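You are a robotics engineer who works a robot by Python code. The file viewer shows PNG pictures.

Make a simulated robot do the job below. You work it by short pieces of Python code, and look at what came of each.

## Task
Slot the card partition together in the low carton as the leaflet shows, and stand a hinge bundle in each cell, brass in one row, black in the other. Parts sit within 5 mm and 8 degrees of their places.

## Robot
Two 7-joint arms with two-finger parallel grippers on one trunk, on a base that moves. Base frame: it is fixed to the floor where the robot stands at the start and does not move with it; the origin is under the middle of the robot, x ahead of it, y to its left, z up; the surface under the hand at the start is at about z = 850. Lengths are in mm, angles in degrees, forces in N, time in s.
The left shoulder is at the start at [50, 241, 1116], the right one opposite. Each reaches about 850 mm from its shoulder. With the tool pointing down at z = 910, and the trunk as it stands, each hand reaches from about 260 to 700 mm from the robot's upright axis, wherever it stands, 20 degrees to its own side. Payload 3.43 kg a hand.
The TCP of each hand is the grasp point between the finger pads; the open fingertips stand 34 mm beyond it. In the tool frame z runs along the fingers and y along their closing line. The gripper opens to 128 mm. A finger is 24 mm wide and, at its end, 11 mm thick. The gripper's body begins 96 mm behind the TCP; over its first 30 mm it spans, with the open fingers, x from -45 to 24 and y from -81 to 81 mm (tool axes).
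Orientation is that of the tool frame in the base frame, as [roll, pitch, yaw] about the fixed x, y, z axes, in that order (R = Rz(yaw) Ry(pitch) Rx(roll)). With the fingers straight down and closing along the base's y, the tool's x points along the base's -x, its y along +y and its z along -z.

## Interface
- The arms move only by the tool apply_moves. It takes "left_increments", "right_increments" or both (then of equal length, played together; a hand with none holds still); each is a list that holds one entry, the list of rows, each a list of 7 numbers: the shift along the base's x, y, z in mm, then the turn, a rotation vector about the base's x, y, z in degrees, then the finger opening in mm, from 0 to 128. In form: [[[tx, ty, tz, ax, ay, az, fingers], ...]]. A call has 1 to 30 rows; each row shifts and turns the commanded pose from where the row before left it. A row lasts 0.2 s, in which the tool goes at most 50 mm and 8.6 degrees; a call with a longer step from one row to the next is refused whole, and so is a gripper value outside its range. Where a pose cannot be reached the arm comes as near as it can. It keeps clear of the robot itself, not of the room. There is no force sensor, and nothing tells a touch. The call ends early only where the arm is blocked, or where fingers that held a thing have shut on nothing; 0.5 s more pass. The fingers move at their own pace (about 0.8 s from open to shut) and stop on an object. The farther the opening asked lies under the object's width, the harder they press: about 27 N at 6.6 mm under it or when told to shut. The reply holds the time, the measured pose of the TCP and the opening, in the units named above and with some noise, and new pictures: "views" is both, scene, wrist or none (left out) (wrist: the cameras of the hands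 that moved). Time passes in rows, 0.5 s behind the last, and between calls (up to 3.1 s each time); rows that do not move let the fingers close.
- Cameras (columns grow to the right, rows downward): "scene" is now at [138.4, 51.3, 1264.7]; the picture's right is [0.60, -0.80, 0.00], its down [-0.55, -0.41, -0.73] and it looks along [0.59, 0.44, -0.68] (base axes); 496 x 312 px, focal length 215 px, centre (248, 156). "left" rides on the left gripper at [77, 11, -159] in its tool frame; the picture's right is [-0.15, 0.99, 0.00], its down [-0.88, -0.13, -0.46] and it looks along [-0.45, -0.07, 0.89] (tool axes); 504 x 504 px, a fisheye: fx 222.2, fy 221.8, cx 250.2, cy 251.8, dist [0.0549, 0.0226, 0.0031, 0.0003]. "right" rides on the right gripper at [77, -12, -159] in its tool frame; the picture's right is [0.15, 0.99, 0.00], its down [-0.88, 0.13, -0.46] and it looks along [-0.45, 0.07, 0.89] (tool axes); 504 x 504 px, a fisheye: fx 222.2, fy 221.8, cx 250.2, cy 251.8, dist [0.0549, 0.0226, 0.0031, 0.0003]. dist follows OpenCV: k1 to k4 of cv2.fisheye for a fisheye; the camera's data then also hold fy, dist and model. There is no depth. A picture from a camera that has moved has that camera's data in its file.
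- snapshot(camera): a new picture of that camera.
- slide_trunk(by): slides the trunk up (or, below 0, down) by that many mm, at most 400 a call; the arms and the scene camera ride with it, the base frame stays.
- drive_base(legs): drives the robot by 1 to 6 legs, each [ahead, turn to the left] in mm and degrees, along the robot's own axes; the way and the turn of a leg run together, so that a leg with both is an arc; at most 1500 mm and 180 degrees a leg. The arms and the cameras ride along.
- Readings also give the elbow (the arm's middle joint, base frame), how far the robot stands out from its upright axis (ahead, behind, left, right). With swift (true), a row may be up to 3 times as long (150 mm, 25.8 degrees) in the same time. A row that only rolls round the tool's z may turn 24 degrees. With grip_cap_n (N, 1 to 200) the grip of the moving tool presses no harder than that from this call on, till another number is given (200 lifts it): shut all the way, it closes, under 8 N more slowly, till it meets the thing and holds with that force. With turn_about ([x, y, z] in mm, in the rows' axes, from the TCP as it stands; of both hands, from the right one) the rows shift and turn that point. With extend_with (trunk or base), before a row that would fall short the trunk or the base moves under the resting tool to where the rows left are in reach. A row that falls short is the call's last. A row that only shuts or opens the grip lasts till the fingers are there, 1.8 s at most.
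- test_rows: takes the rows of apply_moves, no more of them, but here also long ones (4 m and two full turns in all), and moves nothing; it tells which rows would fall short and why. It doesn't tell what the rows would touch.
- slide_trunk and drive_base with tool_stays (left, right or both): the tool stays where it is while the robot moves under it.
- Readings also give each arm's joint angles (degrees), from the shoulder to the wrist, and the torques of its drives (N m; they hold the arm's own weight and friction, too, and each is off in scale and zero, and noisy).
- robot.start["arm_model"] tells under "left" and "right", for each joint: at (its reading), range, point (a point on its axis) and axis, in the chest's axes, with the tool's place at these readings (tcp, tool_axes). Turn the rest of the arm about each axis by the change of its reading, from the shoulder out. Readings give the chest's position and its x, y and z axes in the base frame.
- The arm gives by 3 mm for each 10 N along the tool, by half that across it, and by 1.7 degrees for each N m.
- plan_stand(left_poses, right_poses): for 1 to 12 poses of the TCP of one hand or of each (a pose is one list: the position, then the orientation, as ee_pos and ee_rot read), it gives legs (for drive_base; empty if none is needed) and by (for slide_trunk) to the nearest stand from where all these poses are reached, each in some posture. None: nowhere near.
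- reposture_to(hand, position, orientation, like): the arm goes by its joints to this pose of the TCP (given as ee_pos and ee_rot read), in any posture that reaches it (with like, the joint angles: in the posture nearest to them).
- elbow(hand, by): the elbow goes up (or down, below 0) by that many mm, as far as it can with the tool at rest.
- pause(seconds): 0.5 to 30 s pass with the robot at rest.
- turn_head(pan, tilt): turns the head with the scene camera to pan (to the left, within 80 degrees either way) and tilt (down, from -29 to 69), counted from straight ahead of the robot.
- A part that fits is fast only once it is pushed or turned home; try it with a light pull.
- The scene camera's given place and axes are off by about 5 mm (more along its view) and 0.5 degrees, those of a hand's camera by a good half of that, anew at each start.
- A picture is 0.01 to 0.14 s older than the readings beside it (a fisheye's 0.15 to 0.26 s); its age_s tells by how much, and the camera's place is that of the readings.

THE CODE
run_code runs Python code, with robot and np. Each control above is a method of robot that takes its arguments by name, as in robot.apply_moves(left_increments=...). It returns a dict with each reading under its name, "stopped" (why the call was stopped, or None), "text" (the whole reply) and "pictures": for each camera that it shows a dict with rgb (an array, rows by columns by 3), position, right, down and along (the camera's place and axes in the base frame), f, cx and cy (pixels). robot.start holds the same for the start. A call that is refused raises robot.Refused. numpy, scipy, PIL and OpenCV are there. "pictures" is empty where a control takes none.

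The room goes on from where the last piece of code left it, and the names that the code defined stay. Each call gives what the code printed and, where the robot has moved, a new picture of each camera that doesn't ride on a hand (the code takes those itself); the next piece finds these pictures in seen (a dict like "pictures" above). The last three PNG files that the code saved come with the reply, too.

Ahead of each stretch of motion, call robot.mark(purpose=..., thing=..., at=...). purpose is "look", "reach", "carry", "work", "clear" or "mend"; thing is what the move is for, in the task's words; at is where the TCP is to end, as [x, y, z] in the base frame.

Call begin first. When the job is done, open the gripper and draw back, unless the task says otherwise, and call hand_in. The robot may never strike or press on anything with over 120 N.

Request:
begin()

```text
The code runs in /workdir/runs/start0.
time: 0.0
left_ee_pos: [376.3, 461.2, 1127.0]
left_ee_rot: [-180.0, 0.0, 180.0]
left_gripper_width: 128.0
left_joint angles: [-6.4, 122.7, 21.7, 88.4, 123.0, -102.7, 10.5]
left_joint torques: [6.32, 6.77, 7.16, -2.44, 0.03, -0.12, 0.05]
left_elbow: [87.0, 499.2, 1286.0]
right_ee_pos: [365.6, 65.1, 1112.7]
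right_ee_rot: [-180.0, 0.0, -179.9]
right_gripper_width: 127.8
right_joint angles: [115.5, -1.0, -76.2, 78.1, -66.7, 107.0, -94.2]
right_joint torques: [10.61, 1.93, 4.71, -2.91, -0.09, 0.15, 0.0]
right_elbow: [325.8, -216.4, 1248.8]
trunk travel left (down, up): [-288.0, 113.0]
robot x, y, heading: [2.2, -1.0, 0.0]
stands out: [421.0, 280.0, 564.0, 294.0]
chest position: [-0.0, -0.6, 1116.0]
chest axes: [[1.0, 0.0, 0.0], [0.0, 1.0, 0.0], [0.0, 0.0, 1.0]]
head pan, tilt: [36.8, 42.9]
at 0 s; pictures: scene
```

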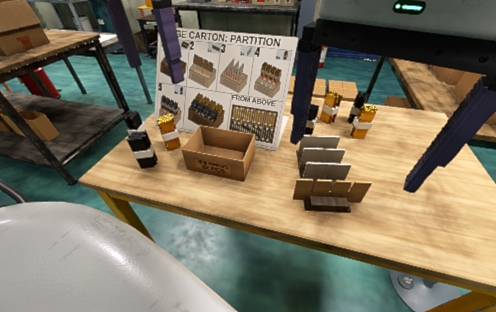

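```python
from PIL import Image
import cv2, json
print(robot.start.keys())
print(robot.start['text'] if 'text' in robot.start else '')
print(robot.start['arm_model'])
def save(p,name,scale=2,crop=None):
    im=p['rgb'] if isinstance(p,dict) else p
    if crop: im=im[crop[1]:crop[3],crop[0]:crop[2]]
    im=cv2.resize(np.ascontiguousarray(im),None,fx=scale,fy=scale,interpolation=cv2.INTER_CUBIC)
    Image.fromarray(im).save(name)
P0={}
for c in ['scene','left','right']:
    r=robot.snapshot(camera=c)
    P0[c]=r['pictures'][c]
    print({k:v for k,v in P0[c].items() if k!='rgb'})
    save(P0[c],c+'0.png',3 if c=='scene' else 2)
```

```text
dict_keys(['stopped', 'text', 'time', 'left_ee_pos', 'left_ee_rot', 'left_gripper_width', 'left_joint angles', 'left_joint torques', 'left_elbow', 'right_ee_pos', 'right_ee_rot', 'right_gripper_width', 'right_joint angles', 'right_joint torques', 'right_elbow', 'trunk travel left (down, up)', 'robot x, y, heading', 'stands out', 'chest position', 'chest axes', 'head pan, tilt', 'pictures', 'arm_model'])
time: 0.0
left_ee_pos: [376.3, 461.2, 1127.0]
left_ee_rot: [-180.0, 0.0, 180.0]
left_gripper_width: 128.0
left_joint angles: [-6.4, 122.7, 21.7, 88.4, 123.0, -102.7, 10.5]
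left_joint torques: [6.32, 6.77, 7.16, -2.44, 0.03, -0.12, 0.05]
left_elbow: [87.0, 499.2, 1286.0]
right_ee_pos: [365.6, 65.1, 1112.7]
right_ee_rot: [-180.0, 0.0, -179.9]
right_gripper_width: 127.8
right_joint angles: [115.5, -1.0, -76.2, 78.1, -66.7, 107.0, -94.2]
right_joint torques: [10.61, 1.93, 4.71, -2.91, -0.09, 0.15, 0.0]
right_elbow: [325.8, -216.4, 1248.8]
trunk travel left (down, up): [-288.0, 113.0]
robot x, y, heading: [2.2, -1.0, 0.0]
stands out: [421.0, 280.0, 564.0, 294.0]
chest position: [-0.0, -0.6, 1116.0]
chest axes: [[1.0, 0.0, 0.0], [0.0, 1.0, 0.0], [0.0, 0.0, 1.0]]
head pan, tilt: [36.8, 42.9]
{'left': {'at': [-6.39, 122.74, 21.74, 88.44, 123.03, -102.75, 10.48], 'range': [[-66.0, 170.0], [-23.0, 147.0], [-147.0, 147.0], [2.0, 144.0], [-164.0, 164.0], [-115.0, 115.0], [-172.0, 172.0]], 'point': [[50.0, 176.7, 0.0], [50.0, 241.1, 0.0], [55.6, 319.4, 50.0], [87.8, 497.9, 170.7], [180.6, 497.8, 202.6], [376.2, 461.6, 247.6], [376.2, 461.6, 192.6]], 'axis': [[0.0, -1.0, 0.0], [0.9938, 0.0, -0.1113], [-0.0602, -0.8411, -0.5375], [0.2811, 0.5024, -0.8177], [-0.9591, 0.1774, -0.2207], [-0.1819, -0.9833, -0.0001], [-0.0001, -0.0001, 1.0]], 'slides': [False, False, False, False, False, False, False], 'tcp': [376.2, 461.6, 11.6], 'tool_axes': [[-1.0, 0.0, -0.0001], [0.0, 1.0, 0.0001], [0.0001, 0.0001, -1.0]]}, 'right': {'at': [115.48, -1.02, -76.17, 78.09, -66.72, 107.01, -94.22], 'range': [[-66.0, 170.0], [-23.0, 147.0], [-147.0, 147.0], [2.0, 144.0], [-164.0, 164.0], [-115.0, 115.0], [-172.0, 172.0]], 'point': [[50.0, -176.8, 0.0], [50.0, -241.2, 0.0], [133.9, -239.5, 40.0], [327.4, -216.2, 137.5], [352.3, -128.3, 173.2], [366.7, 66.3, 232.8], [366.7, 66.3, 177.8]], 'axis': [[0.0, -1.0, 0.0], [0.4302, 0.0, -0.9027], [0.9026, 0.0179, 0.4302], [-0.4139, -0.2389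, 0.8784], [0.0703, 0.9537, 0.2925], [-0.9973, 0.0735, -0.0001], [0.0001, 0.0, -1.0]], 'slides': [False, False, False, False, False, False, False], 'tcp': [366.7, 66.3, -3.2], 'tool_axes': [[-1.0, -0.0001, -0.0001], [-0.0001, 1.0, 0.0], [0.0001, 0.0, -1.0]]}}
{'position': array([ 138.4,   51.3, 1264.7]), 'right': array([ 0.5996, -0.8003,  0.    ]), 'down': array([-0.5452, -0.4085, -0.732 ]), 'along': array([ 0.5859,  0.4389, -0.6813]), 'f': 214.7, 'cx': 248.0, 'cy': 156.0, 'age_s': 0.033}
{'position': array([ 300.2,  472.1, 1287.6]), 'right': array([0.1466, 0.9892, 0.0015]), 'down': array([ 0.8804, -0.1312,  0.4558]), 'along': array([ 0.4511, -0.0654, -0.8901]), 'f': 222.2, 'cx': 250.2, 'cy': 251.8, 'fy': 221.8, 'dist': array([0.0549, 0.0226, 0.0031, 0.0003]), 'model': 'fisheye', 'age_s': 0.189}
{'position': array([ 287.8,   55.6, 1272.4]), 'right': array([-1.461e-01,  9.893e-01, -7.000e-04]), 'down': array([0.88  , 0.1303, 0.4568]), 'along': array([ 0.452 ,  0.0661, -0.8896]), 'f': 222.2, 'cx': 250.2, 'cy': 251.8, 'fy': 221.8, 'dist': array([0.0549, 0.0226, 0.0031, 0.0003]), 'model': 'fisheye', 'age_s': 0.228}
at 0 s; pictures: scene0.png, left0.png, right0.png
```

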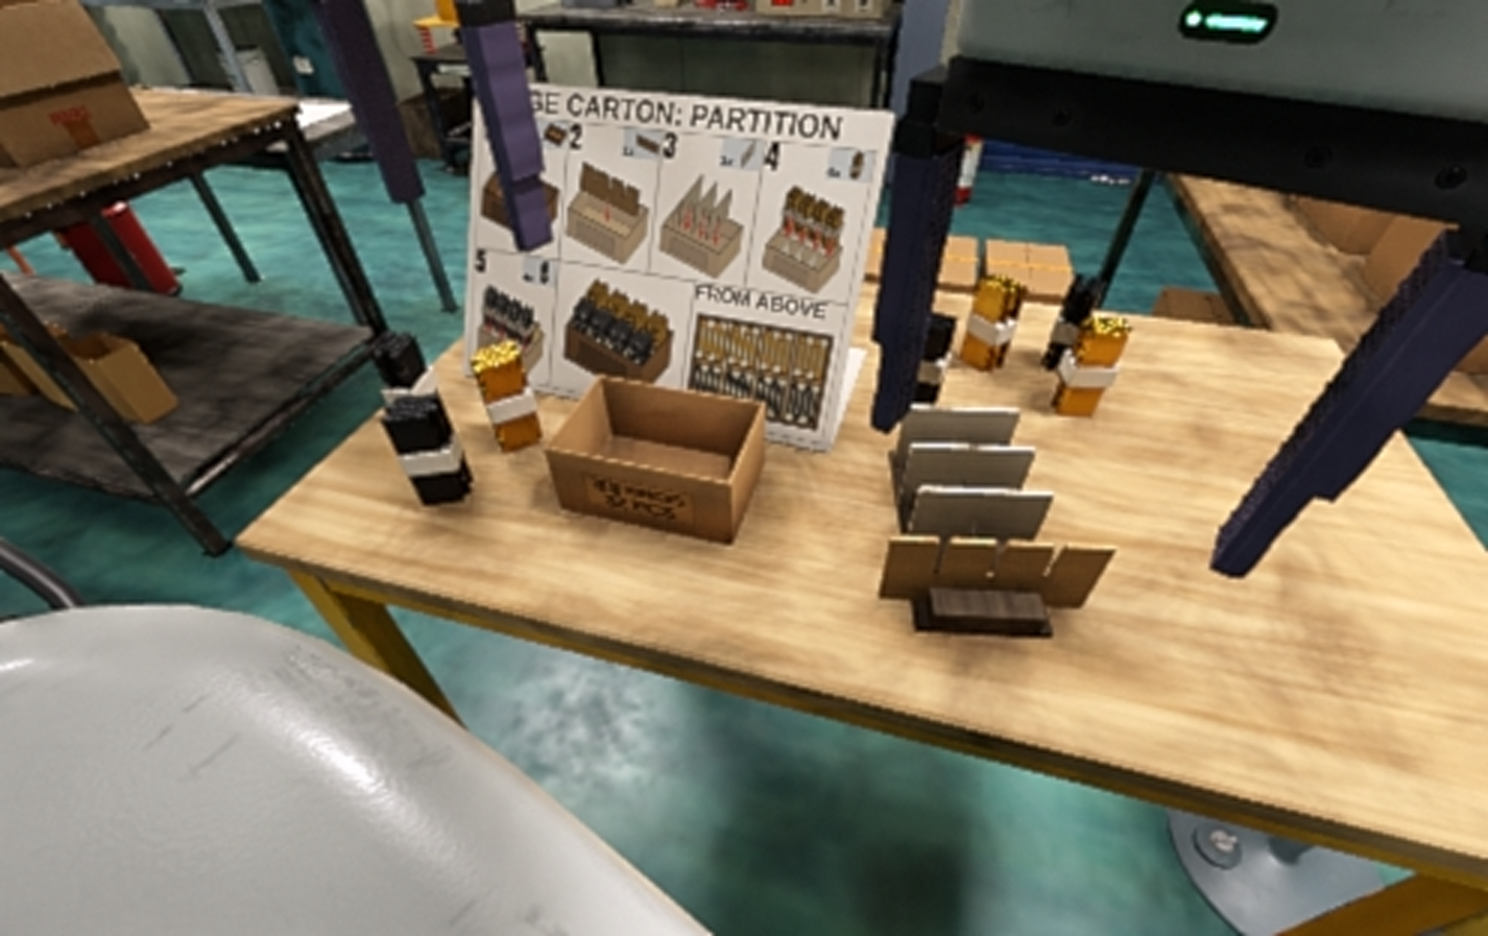

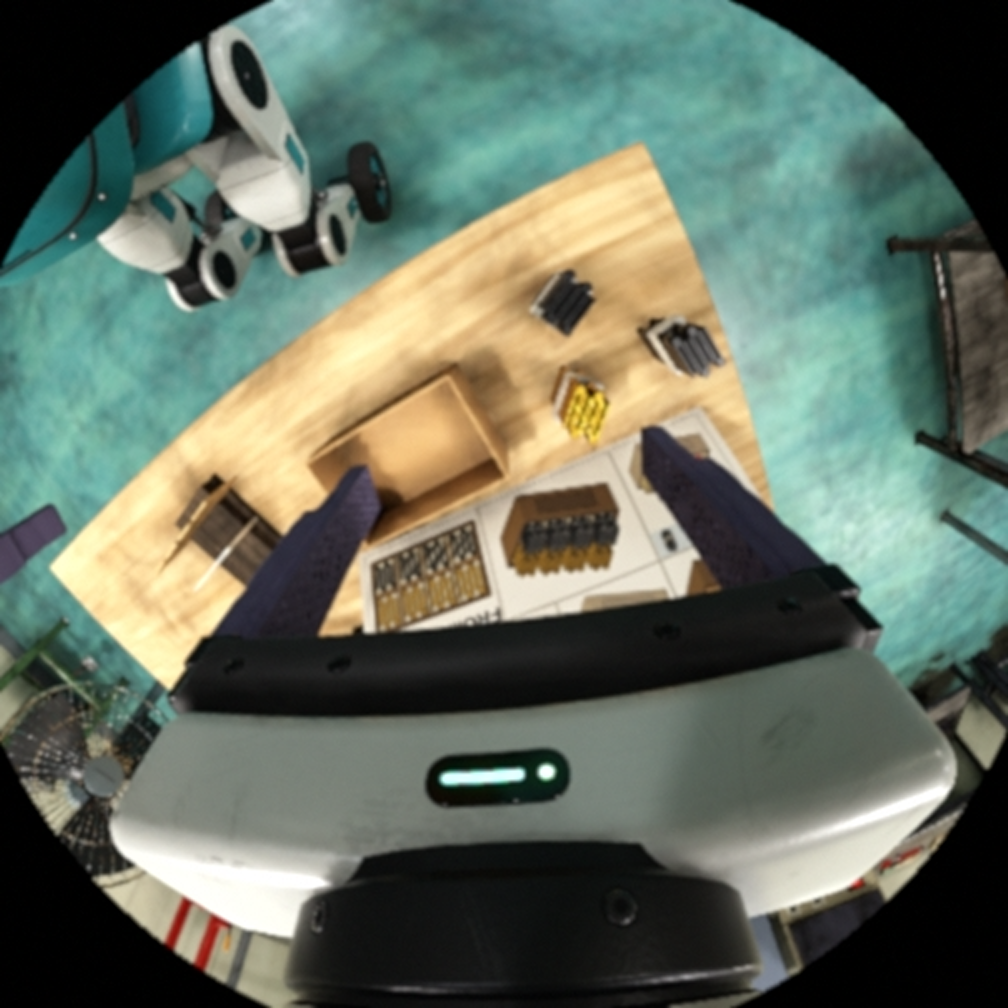

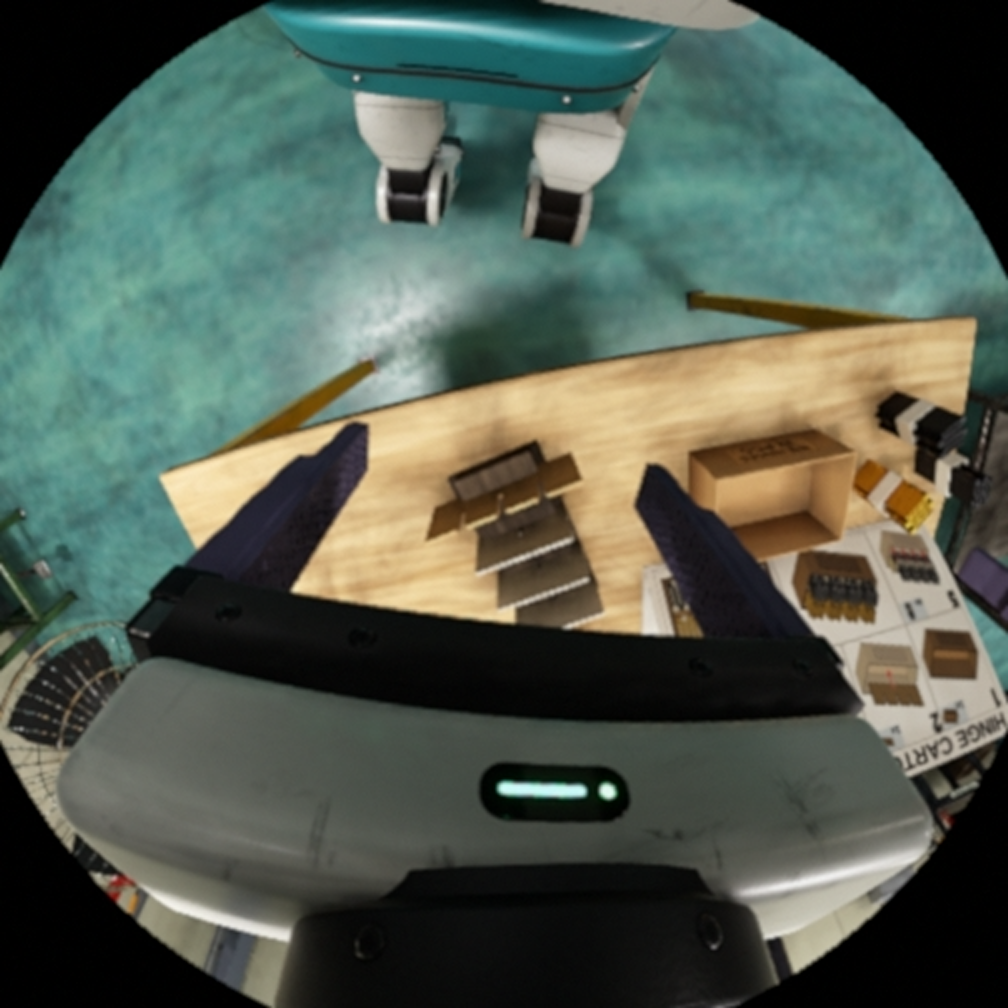

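```python
def snap(c,n=4):
    ims=[];ps=[]
    for i in range(n):
        r=robot.snapshot(camera=c); p=r['pictures'][c]; ims.append(p['rgb'].astype(float)); ps.append(p)
    p=dict(p); p['rgb']=np.clip(np.mean(ims,0),0,255).astype(np.uint8)
    for k in ['position','right','down','along']:
        p[k]=np.mean([q[k] for q in ps],0)
    return p
def ray(p,u,v):
    if p.get('model')=='fisheye':
        x=(u-p['cx'])/p['f']; y=(v-p['cy'])/p['fy']; td=np.hypot(x,y); th=td; k=p['dist']
        for i in range(20):
            g=th*(1+k[0]*th**2+k[1]*th**4+k[2]*th**6+k[3]*th**8)-td
            th-=g/(1+3*k[0]*th**2+5*k[1]*th**4+7*k[2]*th**6+9*k[3]*th**8)
        s=np.sin(th)/max(td,1e-9); d=np.array([x*s,y*s,np.cos(th)])
    else:
        d=np.array([(u-p['cx'])/p['f'],(v-p['cy'])/p['f'],1.0])
    w=d[0]*p['right']+d[1]*p['down']+d[2]*p['along']
    return w/np.linalg.norm(w)
def proj(p,X):
    X=np.atleast_2d(np.asarray(X,float))-p['position']
    x=X@p['right'];y=X@p['down'];z=X@p['along']
    if p.get('model')=='fisheye':
        r=np.hypot(x,y); th=np.arctan2(r,z);k=p['dist']
        td=th*(1+k[0]*th**2+k[1]*th**4+k[2]*th**6+k[3]*th**8); s=td/np.maximum(r,1e-9)
        return np.stack([p['cx']+p['f']*x*s,p['cy']+p['fy']*y*s],1)
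    return np.stack([p['cx']+p['f']*x/z,p['cy']+p['f']*y/z],1)
def atz(p,u,v,z):
    d=ray(p,u,v); return p['position']+d*(z-p['position'][2])/d[2]
def tri(*obs):
    A=np.zeros((3,3));b=np.zeros(3)
    for p,u,v in obs:
        d=ray(p,u,v);M=np.eye(3)-np.outer(d,d);A+=M;b+=M@p['position']
    X=np.linalg.solve(A,b)
    return X.round(1),[ (proj(p,X)[0]-[u,v]).round(1) for p,u,v in obs]
np.set_printoptions(precision=2,suppress=True)
def zoom(p,name,crop,scale=6,grid=10,lines=None,pts=None):
    im=p['rgb'][crop[1]:crop[3],crop[0]:crop[2]]
    im=cv2.resize(np.ascontiguousarray(im),None,fx=scale,fy=scale,interpolation=cv2.INTER_CUBIC)
    f=lambda uv:((np.asarray(uv)-crop[:2]+0.5)*scale-0.5)
    if grid:
        for u in range(-(-crop[0]//grid)*grid,crop[2],grid):
            x=int(round(f([u,0])[0])); cv2.line(im,(x,0),(x,8),(255,255,0),1); cv2.putText(im,str(u),(x-12,20),0,0.38,(255,0,0),1,cv2.LINE_AA)
            for v in range(-(-crop[1]//grid)*grid,crop[3],grid):
                y=int(round(f([0,v])[1])); cv2.circle(im,(x,y),1,(0,255,255),-1)
        for v in range(-(-crop[1]//grid)*grid,crop[3],grid):
            y=int(round(f([0,v])[1])); cv2.line(im,(0,y),(8,y),(255,255,0),1); cv2.putText(im,str(v),(10,y+4),0,0.38,(255,0,0),1,cv2.LINE_AA)
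    for L in (lines or []):
        a,b=np.array(L[0],float),np.array(L[1],float)
        uv=f(proj(p,a+np.linspace(0,1,12)[:,None]*(b-a)))
        cv2.polylines(im,[np.round(uv*16).astype(np.int32)],False,L[2] if len(L)>2 else (0,255,0),1,cv2.LINE_AA,4)
    for X in (pts if pts is not None else []):
        uv=f(proj(p,X)[0]); cv2.circle(im,tuple(np.round(uv).astype(int)),3,(255,0,255),1)
    Image.fromarray(im).save(name)
S0=snap('scene',6);L0=snap('left',6);R0=snap('right',6)
zoom(S0,'a.png',(150,20,305,160),8,0)
zoom(S0,'b.png',(280,80,390,220),8)
zoom(R0,'c.png',(200,205,320,325),9)
```

```text
at 0 s; pictures: a.png, b.png, c.png
```

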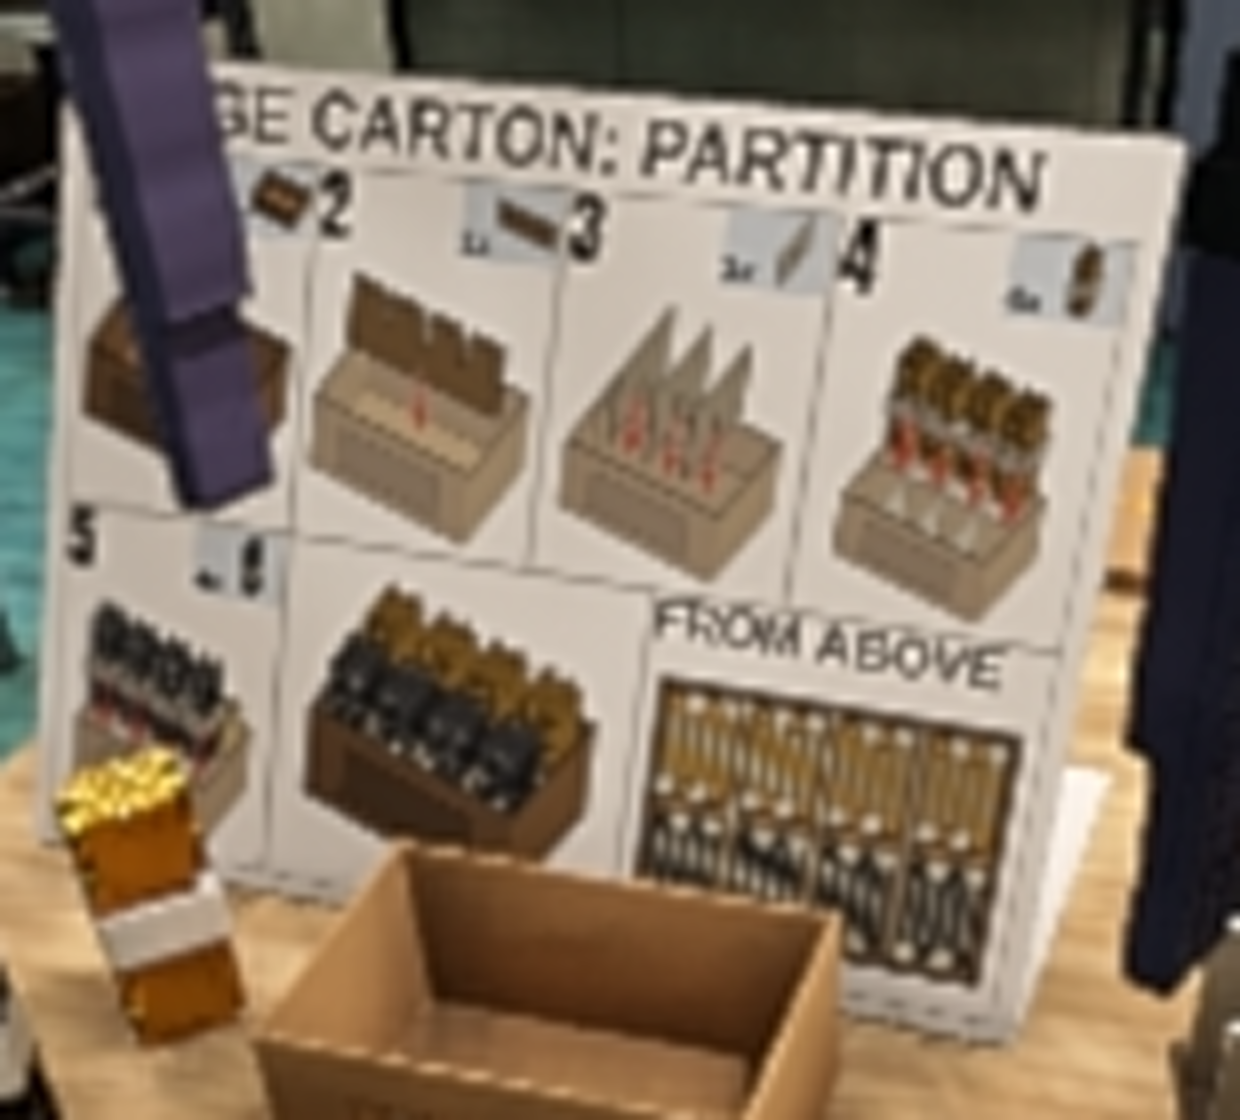

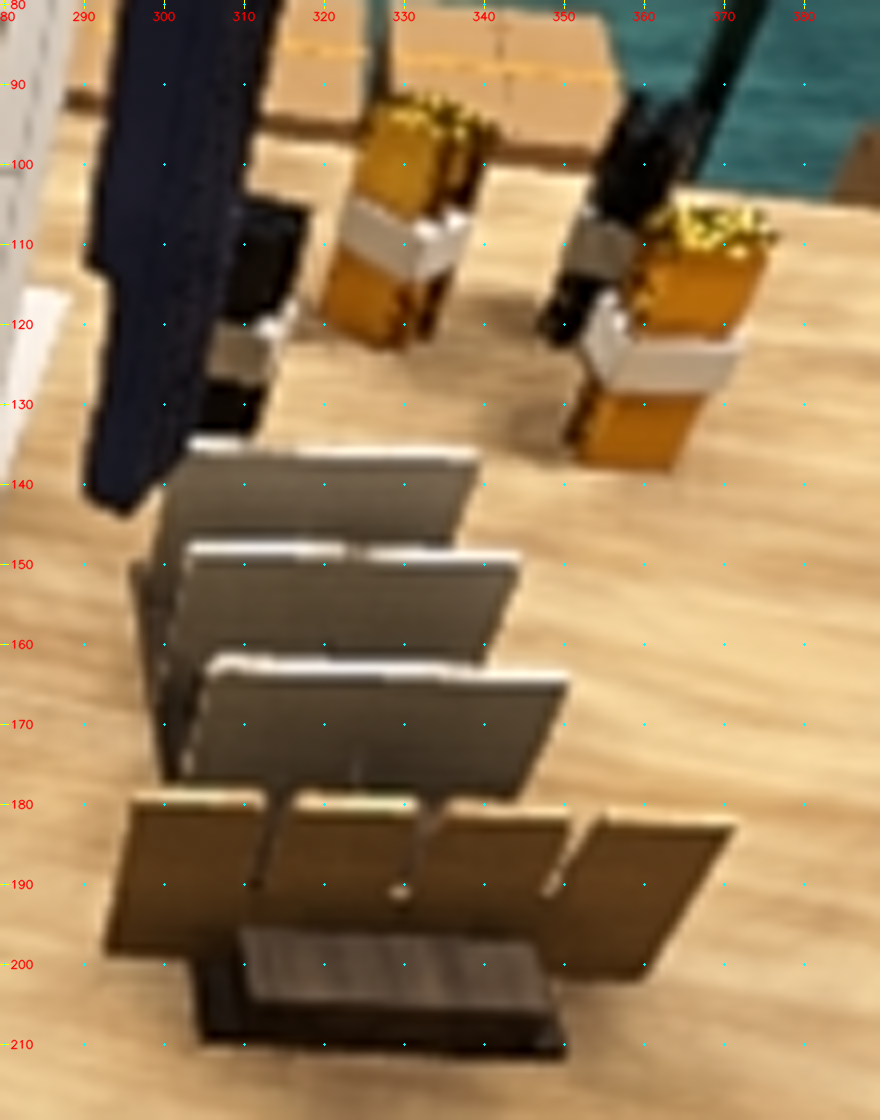

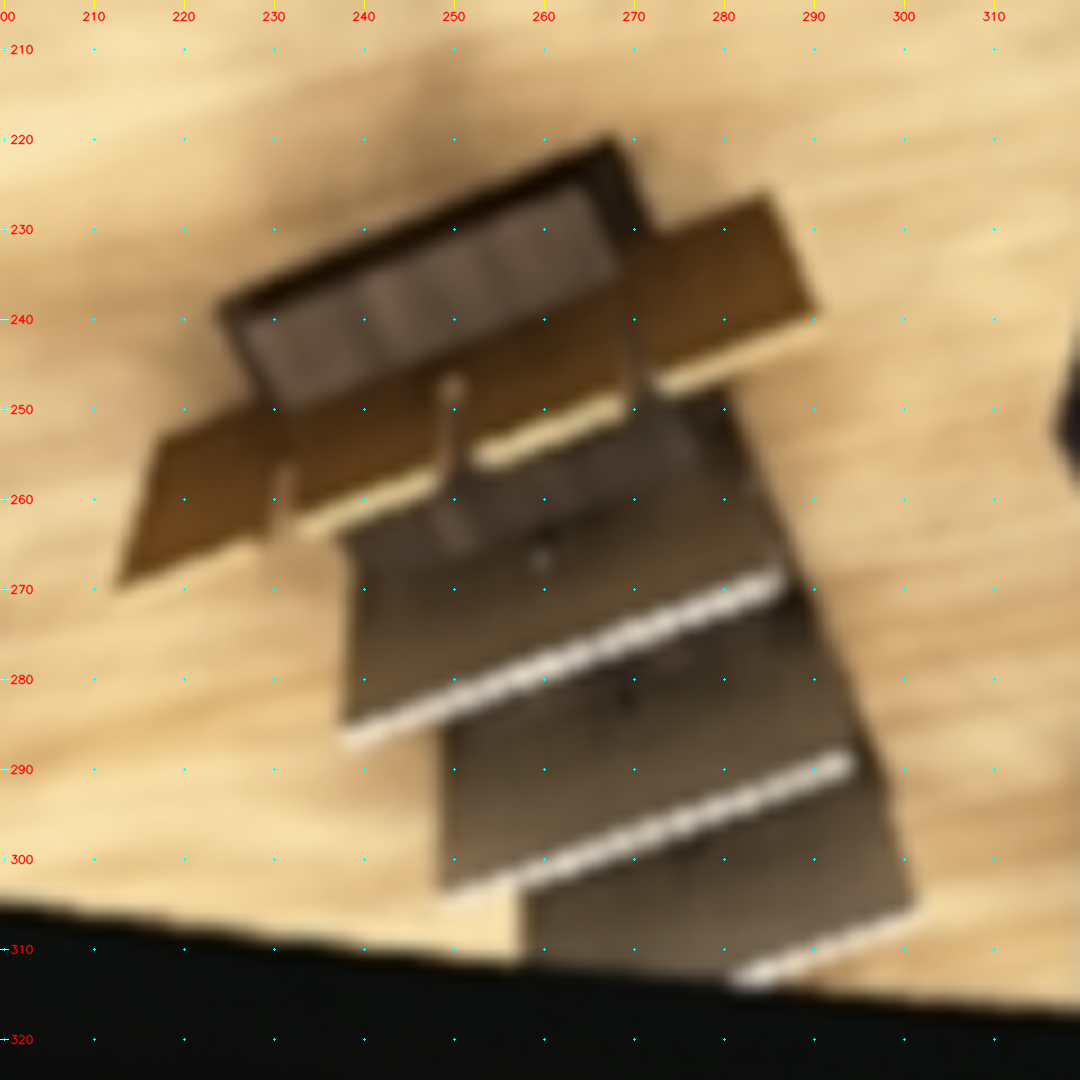

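```python
zoom(S0,'a.png',(115,100,265,190),8)
zoom(L0,'b.png',(145,170,270,285),9)
zoom(R0,'c.png',(335,185,504,295),8)
```

```text
at 0 s; pictures: a.png, b.png, c.png
```

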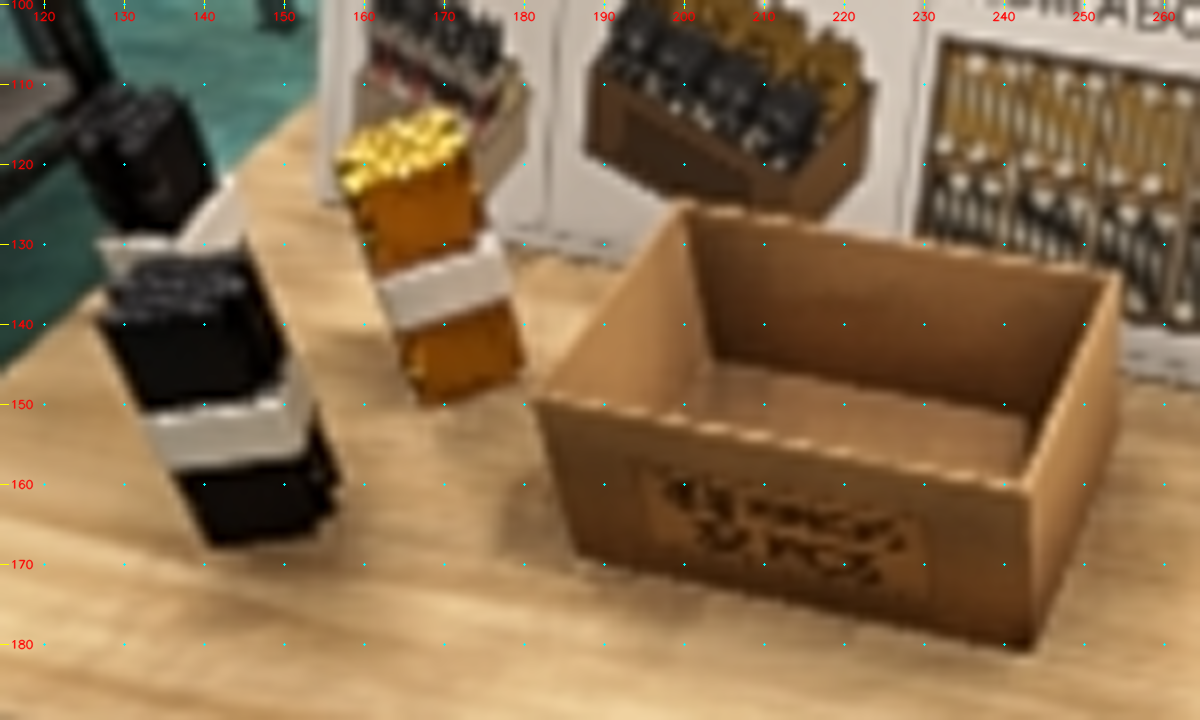

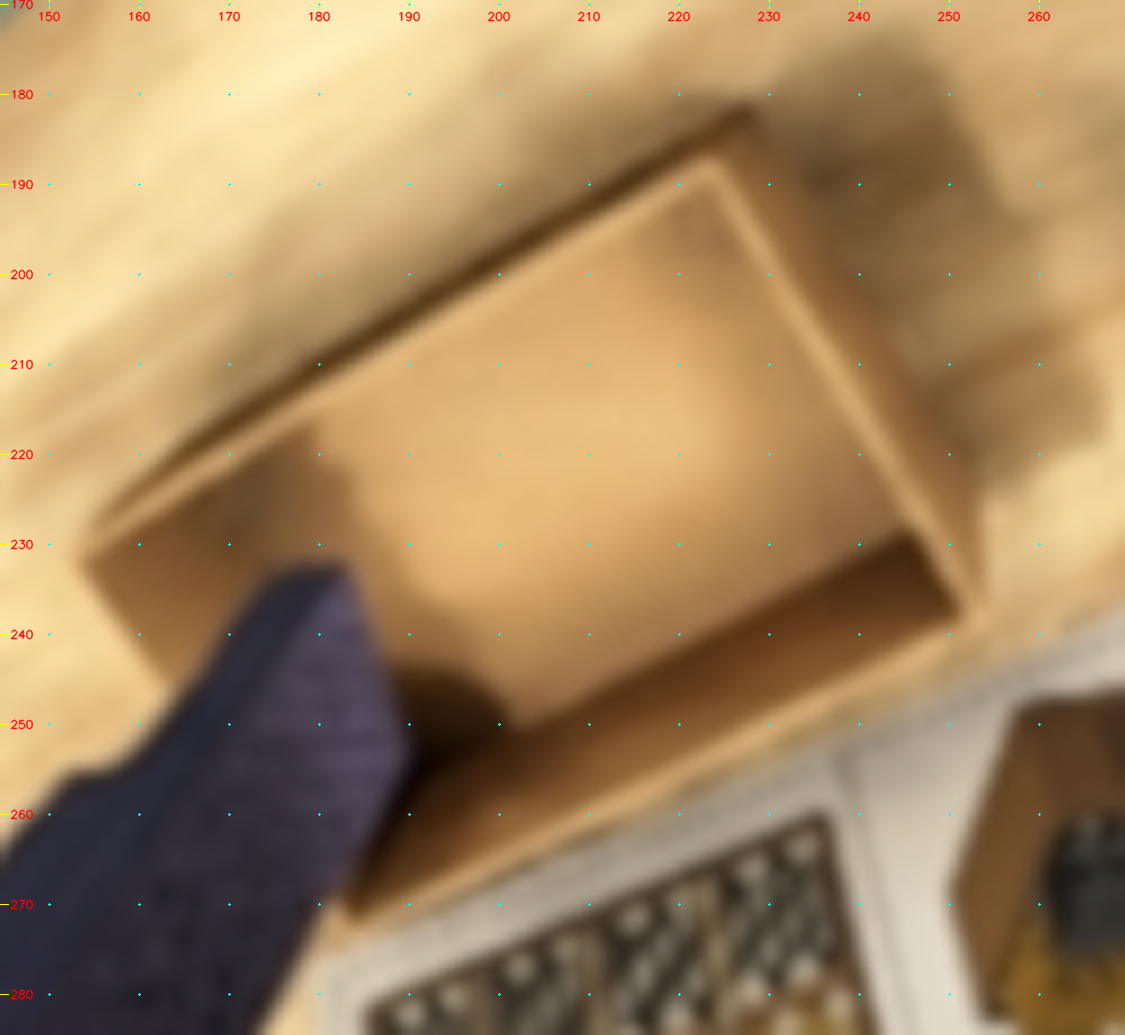

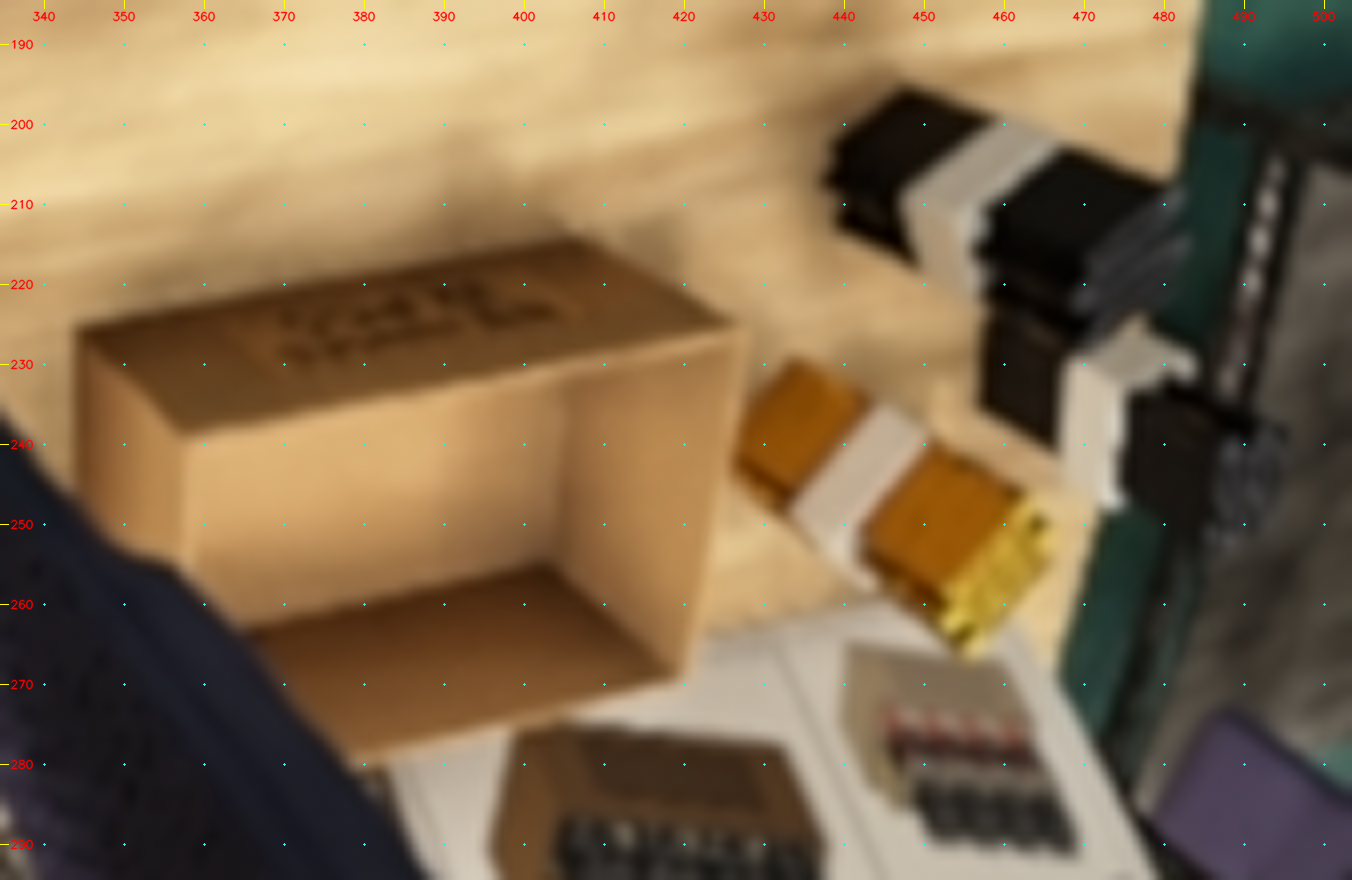

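```python
print('FL top',tri((S0,181.5,149.3),(L0,223.7,187),(R0,427,225.5)))
print('FR top',tri((S0,243,160.5),(L0,153.3,231),(R0,357,239)))
print('BL top',tri((S0,199.7,124.8),(L0,254,238.8),(R0,420.5,270)))
print('BR top',tri((S0,254.3,133.2),(L0,182,273.5)))
print('FL bot',tri((S0,186.8,169),(L0,228,180.7),(R0,406.5,214)))
print('FR bot',tri((S0,243.5,181),(R0,344,225.5)))
print('long top L',tri((S0,296,179),(R0,290.5,240)))
print('long top R',tri((S0,371.5,182.3),(R0,212.5,270.5)))
print('long bot L',tri((S0,292.5,198.7),(R0,285,225.7)))
print('long bot R',tri((S0,360,202),(R0,217,253.3)))
print('c1 top L',tri((S0,306,162.3),(R0,286.5,269)))
print('c1 top R',tri((S0,350.5,164),(R0,237.5,287)))
print('c2 top L',tri((S0,303,148),(R0,294.5,289)))
print('c2 top R',tri((S0,344.5,149.3),(R0,248.5,304.5)))
print('c3 top L',tri((S0,303,135),(R0,301.7,306)))
zoom(L0,'a.png',(255,120,380,235),9)
zoom(L0,'b.png',(170,195,370,325),6,0)
zoom(R0,'c.png',(385,255,504,400),8,0)
```

```text
FL top (array([357.6, 419.9, 921.2]), [array([-0.5, -0.9]), array([-0.1, -1.6]), array([-1.5,  0.6])])
FR top (array([414.1, 272.9, 920.9]), [array([-0.2,  0.2]), array([-0.3, -1. ]), array([-0.3,  1.4])])
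BL top (array([455.6, 456.6, 924.6]), [array([-0.1, -1.1]), array([ 0.1, -2. ]), array([-1.2,  0.4])])
BR top (array([508.3, 306.7, 928.9]), [array([ 0.4, -0.4]), array([ 0.2, -0.7])])
FL bot (array([357.9, 420.3, 850. ]), [array([-0.1, -0.6]), array([-0.1, -1.6]), array([-1. ,  0.8])])
FR bot (array([408.4, 268.4, 859.2]), [array([-0.3, -0.3]), array([-0.5, -0.1])])
long top L (array([429. , 145.8, 930.9]), [array([0.2, 0.1]), array([0.3, 0.1])])
long top R (array([504.7,  20.1, 937.9]), [array([0.5, 0.1]), array([0.5, 0. ])])
long bot L (array([426.2, 143.5, 869.3]), [array([-0.2, -0.1]), array([-0.3, -0. ])])
long bot R (array([504.1,  19.6, 872.8]), [array([0.4, 0.1]), array([0.4, 0. ])])
c1 top L (array([487. , 151.6, 929.9]), [array([0., 0.]), array([0., 0.])])
c1 top R (array([538.3,  69.5, 932.1]), [array([0.6, 0.2]), array([0.7, 0.1])])
c2 top L (array([533.3, 180.2, 924.6]), [array([0.2, 0.1]), array([0.3, 0.1])])
c2 top R (array([577.4,  96.1, 933.3]), [array([0.6, 0.3]), array([0.7, 0.1])])
c3 top L (array([562.8, 199. , 938.8]), [array([-0.4, -0.3]), array([-0.6, -0.2])])
at 0 s; pictures: a.png, b.png, c.png
```

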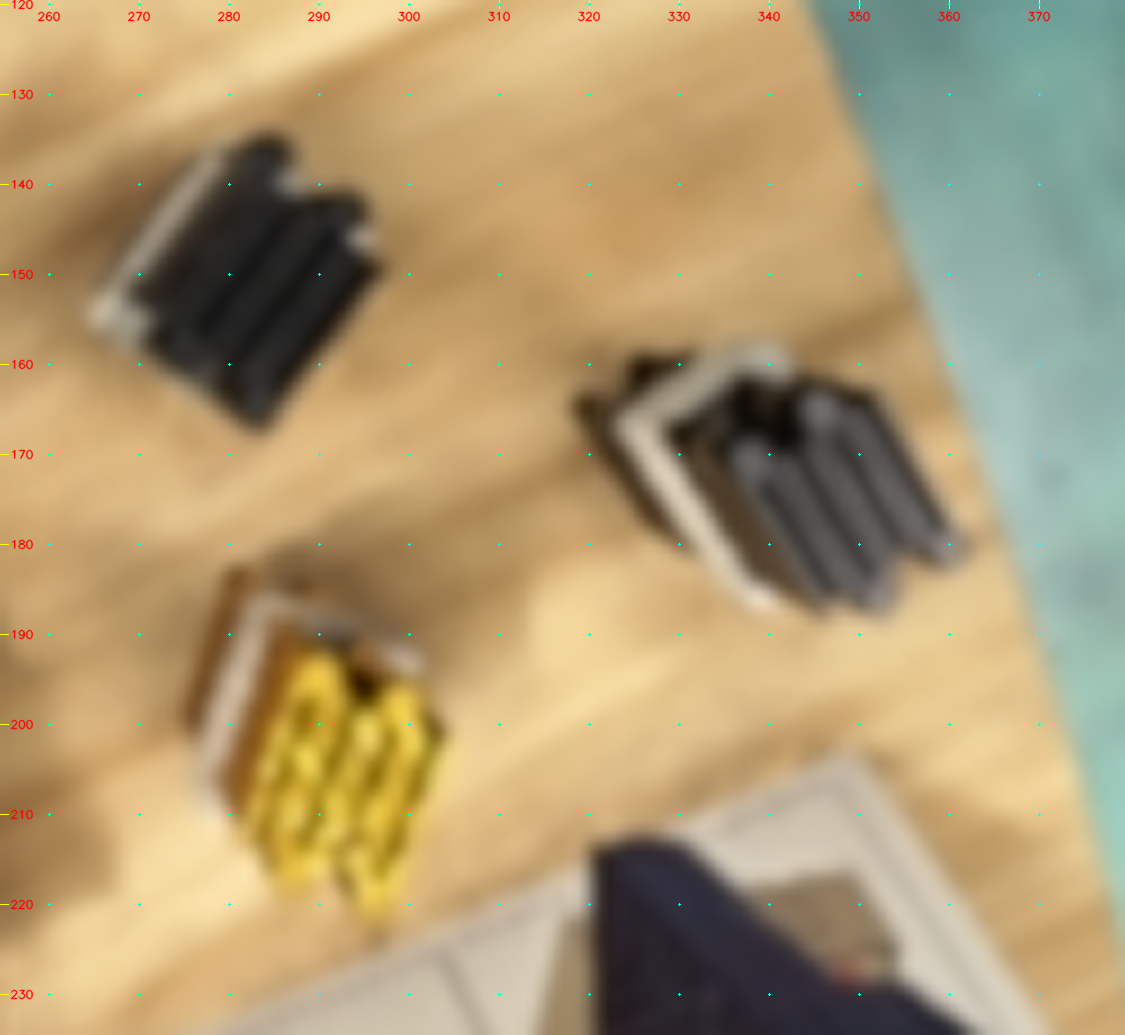

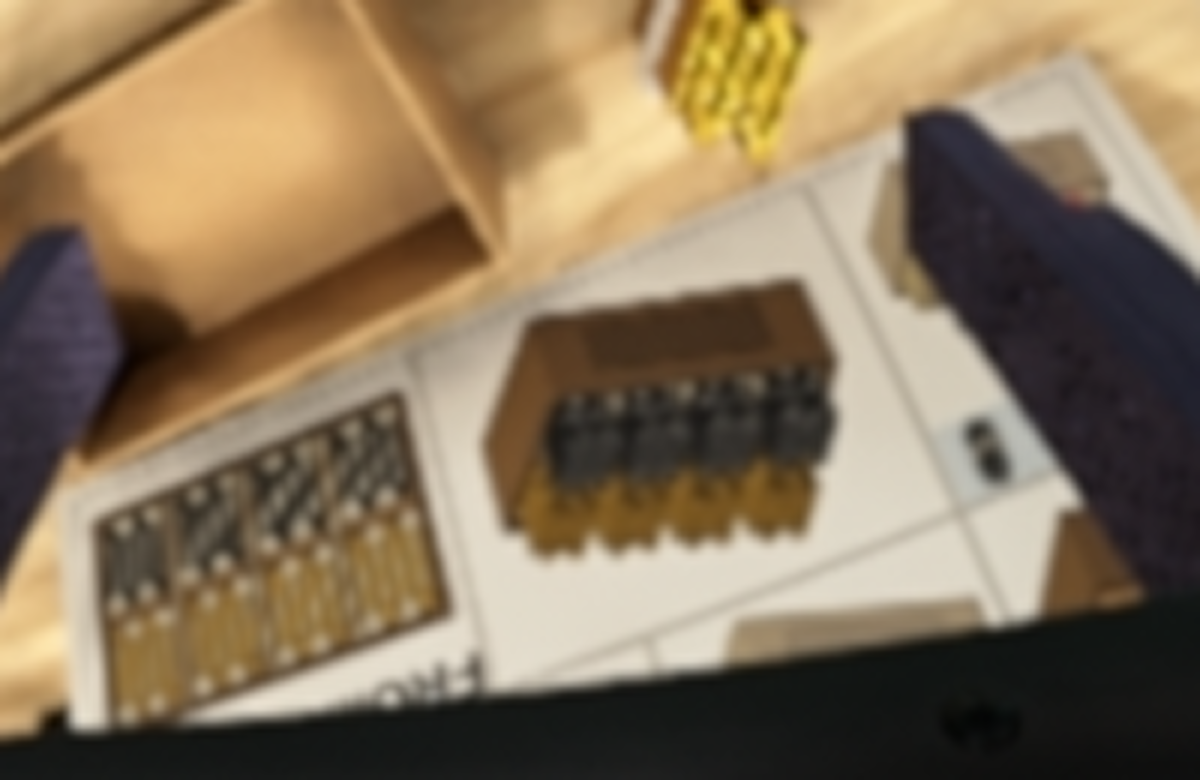

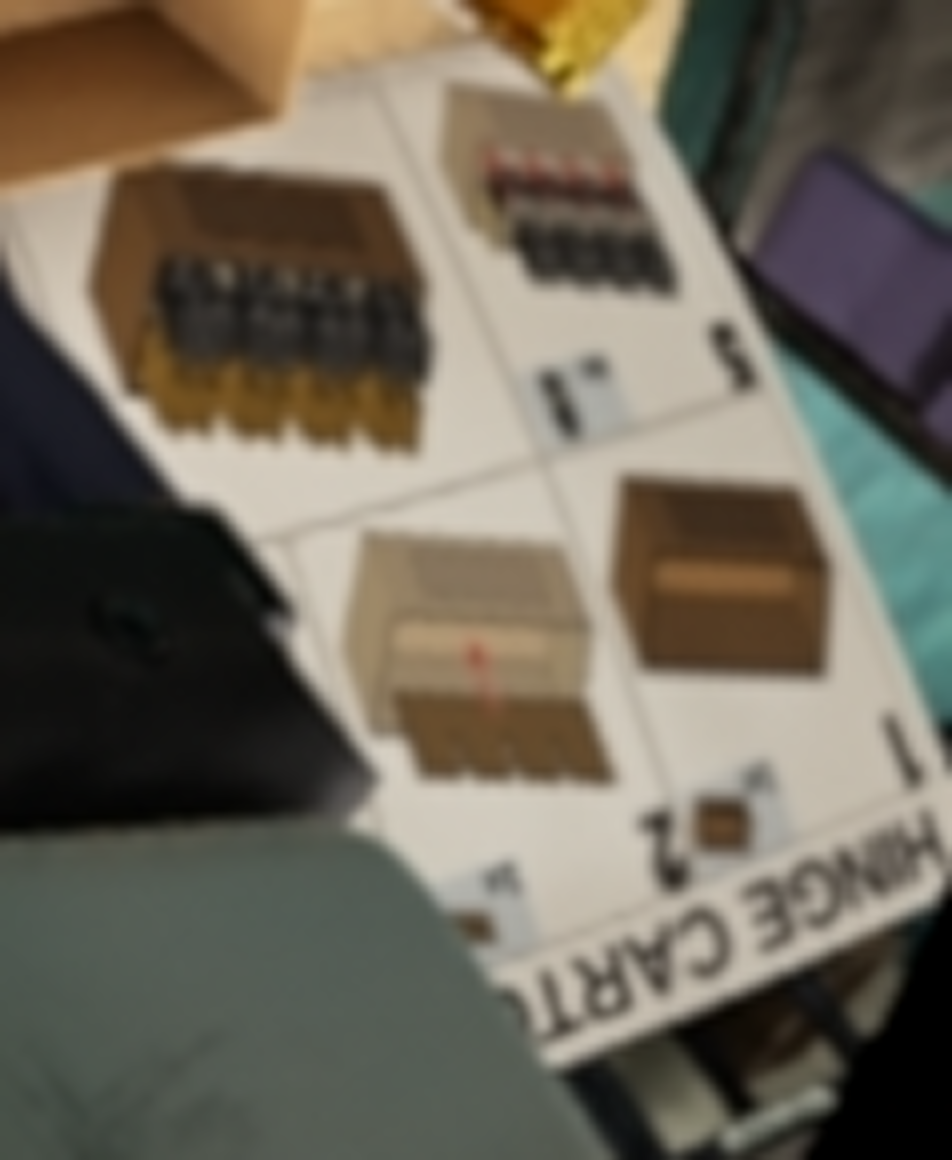

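```python
print('table corner FL',tri((S0,78,180),(L0,322,71),(R0,488,158.5)))
print('table corner FR',tri((L0,25,283.5),(R0,80,237)))
for uv in [(78,180),(250,224),(495,285),(445,113)]: print(atz(S0,*uv,850))
print('leaf BL',tri((S0,154.5,125),(L0,349,203)), 'BR',tri((S0,277,150),(L0,180,277),(R0,321,284)))
print('leaf TL', tri((S0,158,26),(R0,503,366)))
for z in [1050,1075,1100,1125]: print(z,atz(S0,298,37,z),atz(S0,158,26,z))
print('bundle tops')
print(tri((S0,136.5,135),(L0,283,151),(R0,476,217)))
print(tri((S0,165,118),(L0,293,207),(R0,459,256)))
print(tri((S0,130.5,113.5),(L0,349,175.5),(R0,490.5,244.5)))
for n,top,bot in [('brassA',(333,94),(327,120)),('blackA',(363,93),(352,121)),('brassB',(368,107.5),(357,135)),('blackB',(311,105),(306,133))]:
    print(n,atz(S0,*top,950),atz(S0,*bot,850))
zoom(S0,'a.png',(270,75,390,150),10)
zoom(L0,'b.png',(60,220,200,340),8)
```

```text
table corner FL (array([166.4, 627.4, 841.8]), [array([-1.1, -1.3]), array([-0.1, -2.5]), array([-2.6,  1.2])])
table corner FR (array([ 526.9, -333.3,  848.6]), [array([-0.1, -0.8]), array([-0.2,  1.1])])
[165.67 609.35 850.  ]
[328.6  188.48 850.  ]
[ 489.11 -217.71  850.  ]
[1104.2  -114.37  850.  ]
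leaf BL (array([435.7, 667. , 845.7]), [array([ 1. , -0.4]), array([ 0.5, -1.5])]) BR (array([560.8, 264.1, 855.5]), [array([-0.2, -0.1]), array([-0. , -0.3]), array([-0.4,  0.3])])
leaf TL (array([ 624.4,  798.5, 1091.2]), [array([-0.1, -0.2]), array([-0.2, -0.2])])
1050 [ 939.08  424.43 1050.  ] [ 737.81  972.7  1050.  ]
1075 [ 845.85  380.99 1075.  ] [ 668.01  865.41 1075.  ]
1100 [ 752.61  337.54 1100.  ] [ 598.21  758.12 1100.  ]
1125 [ 659.38  294.09 1125.  ] [ 528.42  650.83 1125.  ]
bundle tops
(array([309.9, 519.3, 948.7]), [array([-0.4, -1. ]), array([-0.2, -3.2]), array([-2. ,  1.5])])
(array([399.1, 526.2, 948.3]), [array([-0.3, -0.9]), array([-0.1, -2.4]), array([-1.4,  0.9])])
(array([356.3, 621. , 948.3]), [array([-0.2, -0.9]), array([ 0. , -3.1]), array([-1.6,  1.2])])
brassA [795.18 212.04 950.  ] [805.07 209.38 850.  ]
blackA [858.21 139.06 950.  ] [850.67 138.25 850.  ]
brassB [775.3  102.46 950.  ] [780.23 100.65 850.  ]
blackB [691.21 238.04 950.  ] [693.01 234.59 850.  ]
at 0 s; pictures: a.png, b.png
```

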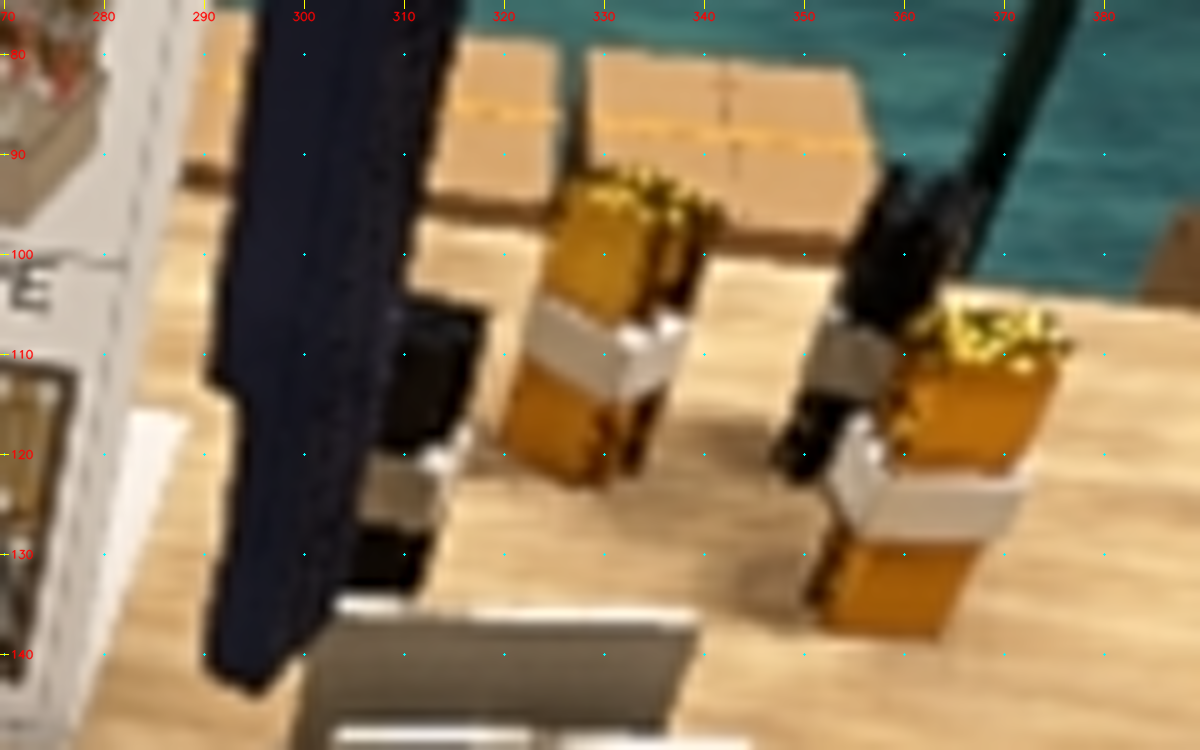

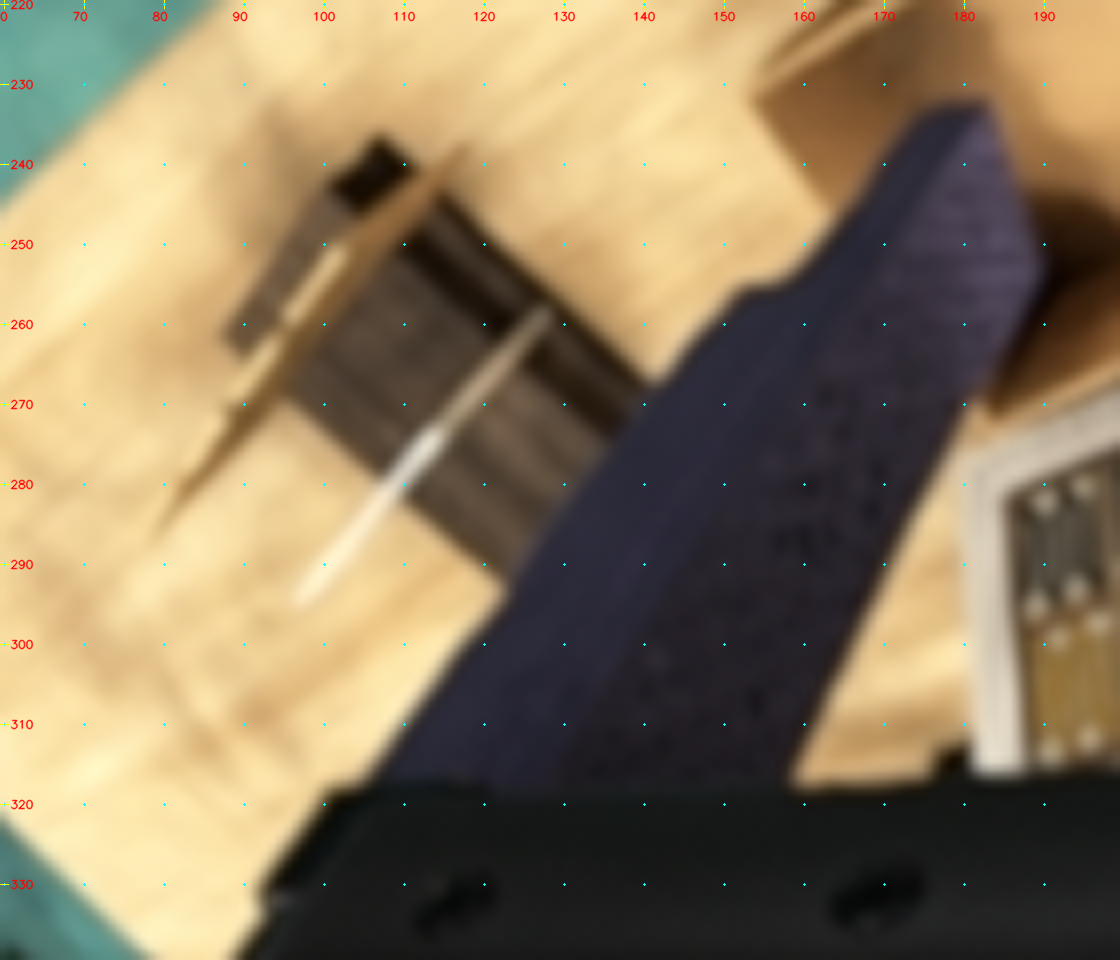

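```python
robot.mark(purpose='look',thing='hinge bundles',at=[365.6,65.1,1112.7])
r=robot.turn_head(pan=-3,tilt=45)
print(r['text'])
S1=snap('scene',6)
print({k:v for k,v in S1.items() if k!='rgb'})
save(S1,'a.png',3)
```

```text
time: 1.5
left_ee_pos: [376.2, 461.2, 1127.0]
left_ee_rot: [-180.0, 0.0, 180.0]
left_gripper_width: 128.0
left_joint angles: [-6.4, 122.7, 21.7, 88.4, 123.0, -102.7, 10.5]
left_joint torques: [6.14, 6.91, 7.22, -2.51, 0.03, -0.1, 0.05]
left_elbow: [87.0, 499.2, 1286.0]
right_ee_pos: [365.6, 65.1, 1112.7]
right_ee_rot: [-180.0, 0.0, -179.9]
right_gripper_width: 127.8
right_joint angles: [115.5, -1.0, -76.2, 78.1, -66.7, 107.0, -94.2]
right_joint torques: [10.6, 1.93, 4.71, -2.88, -0.08, 0.14, -0.02]
right_elbow: [325.8, -216.4, 1248.8]
trunk travel left (down, up): [-288.0, 113.0]
robot x, y, heading: [2.2, -1.0, 0.0]
stands out: [421.0, 280.0, 564.0, 294.0]
chest position: [-0.0, -0.6, 1116.0]
chest axes: [[1.0, 0.0, 0.0], [0.0, 1.0, 0.0], [0.0, 0.0, 1.0]]
head pan, tilt: [-3.0, 45.0]
{'position': array([ 153.7,   -4.4, 1261.6]), 'right': array([-0.05, -1.  ,  0.  ]), 'down': array([-0.71,  0.04, -0.71]), 'along': array([ 0.71, -0.04, -0.71]), 'f': 214.7, 'cx': 248.0, 'cy': 156.0, 'age_s': 0.022}
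at 1 s; pictures: scene, a.png
```

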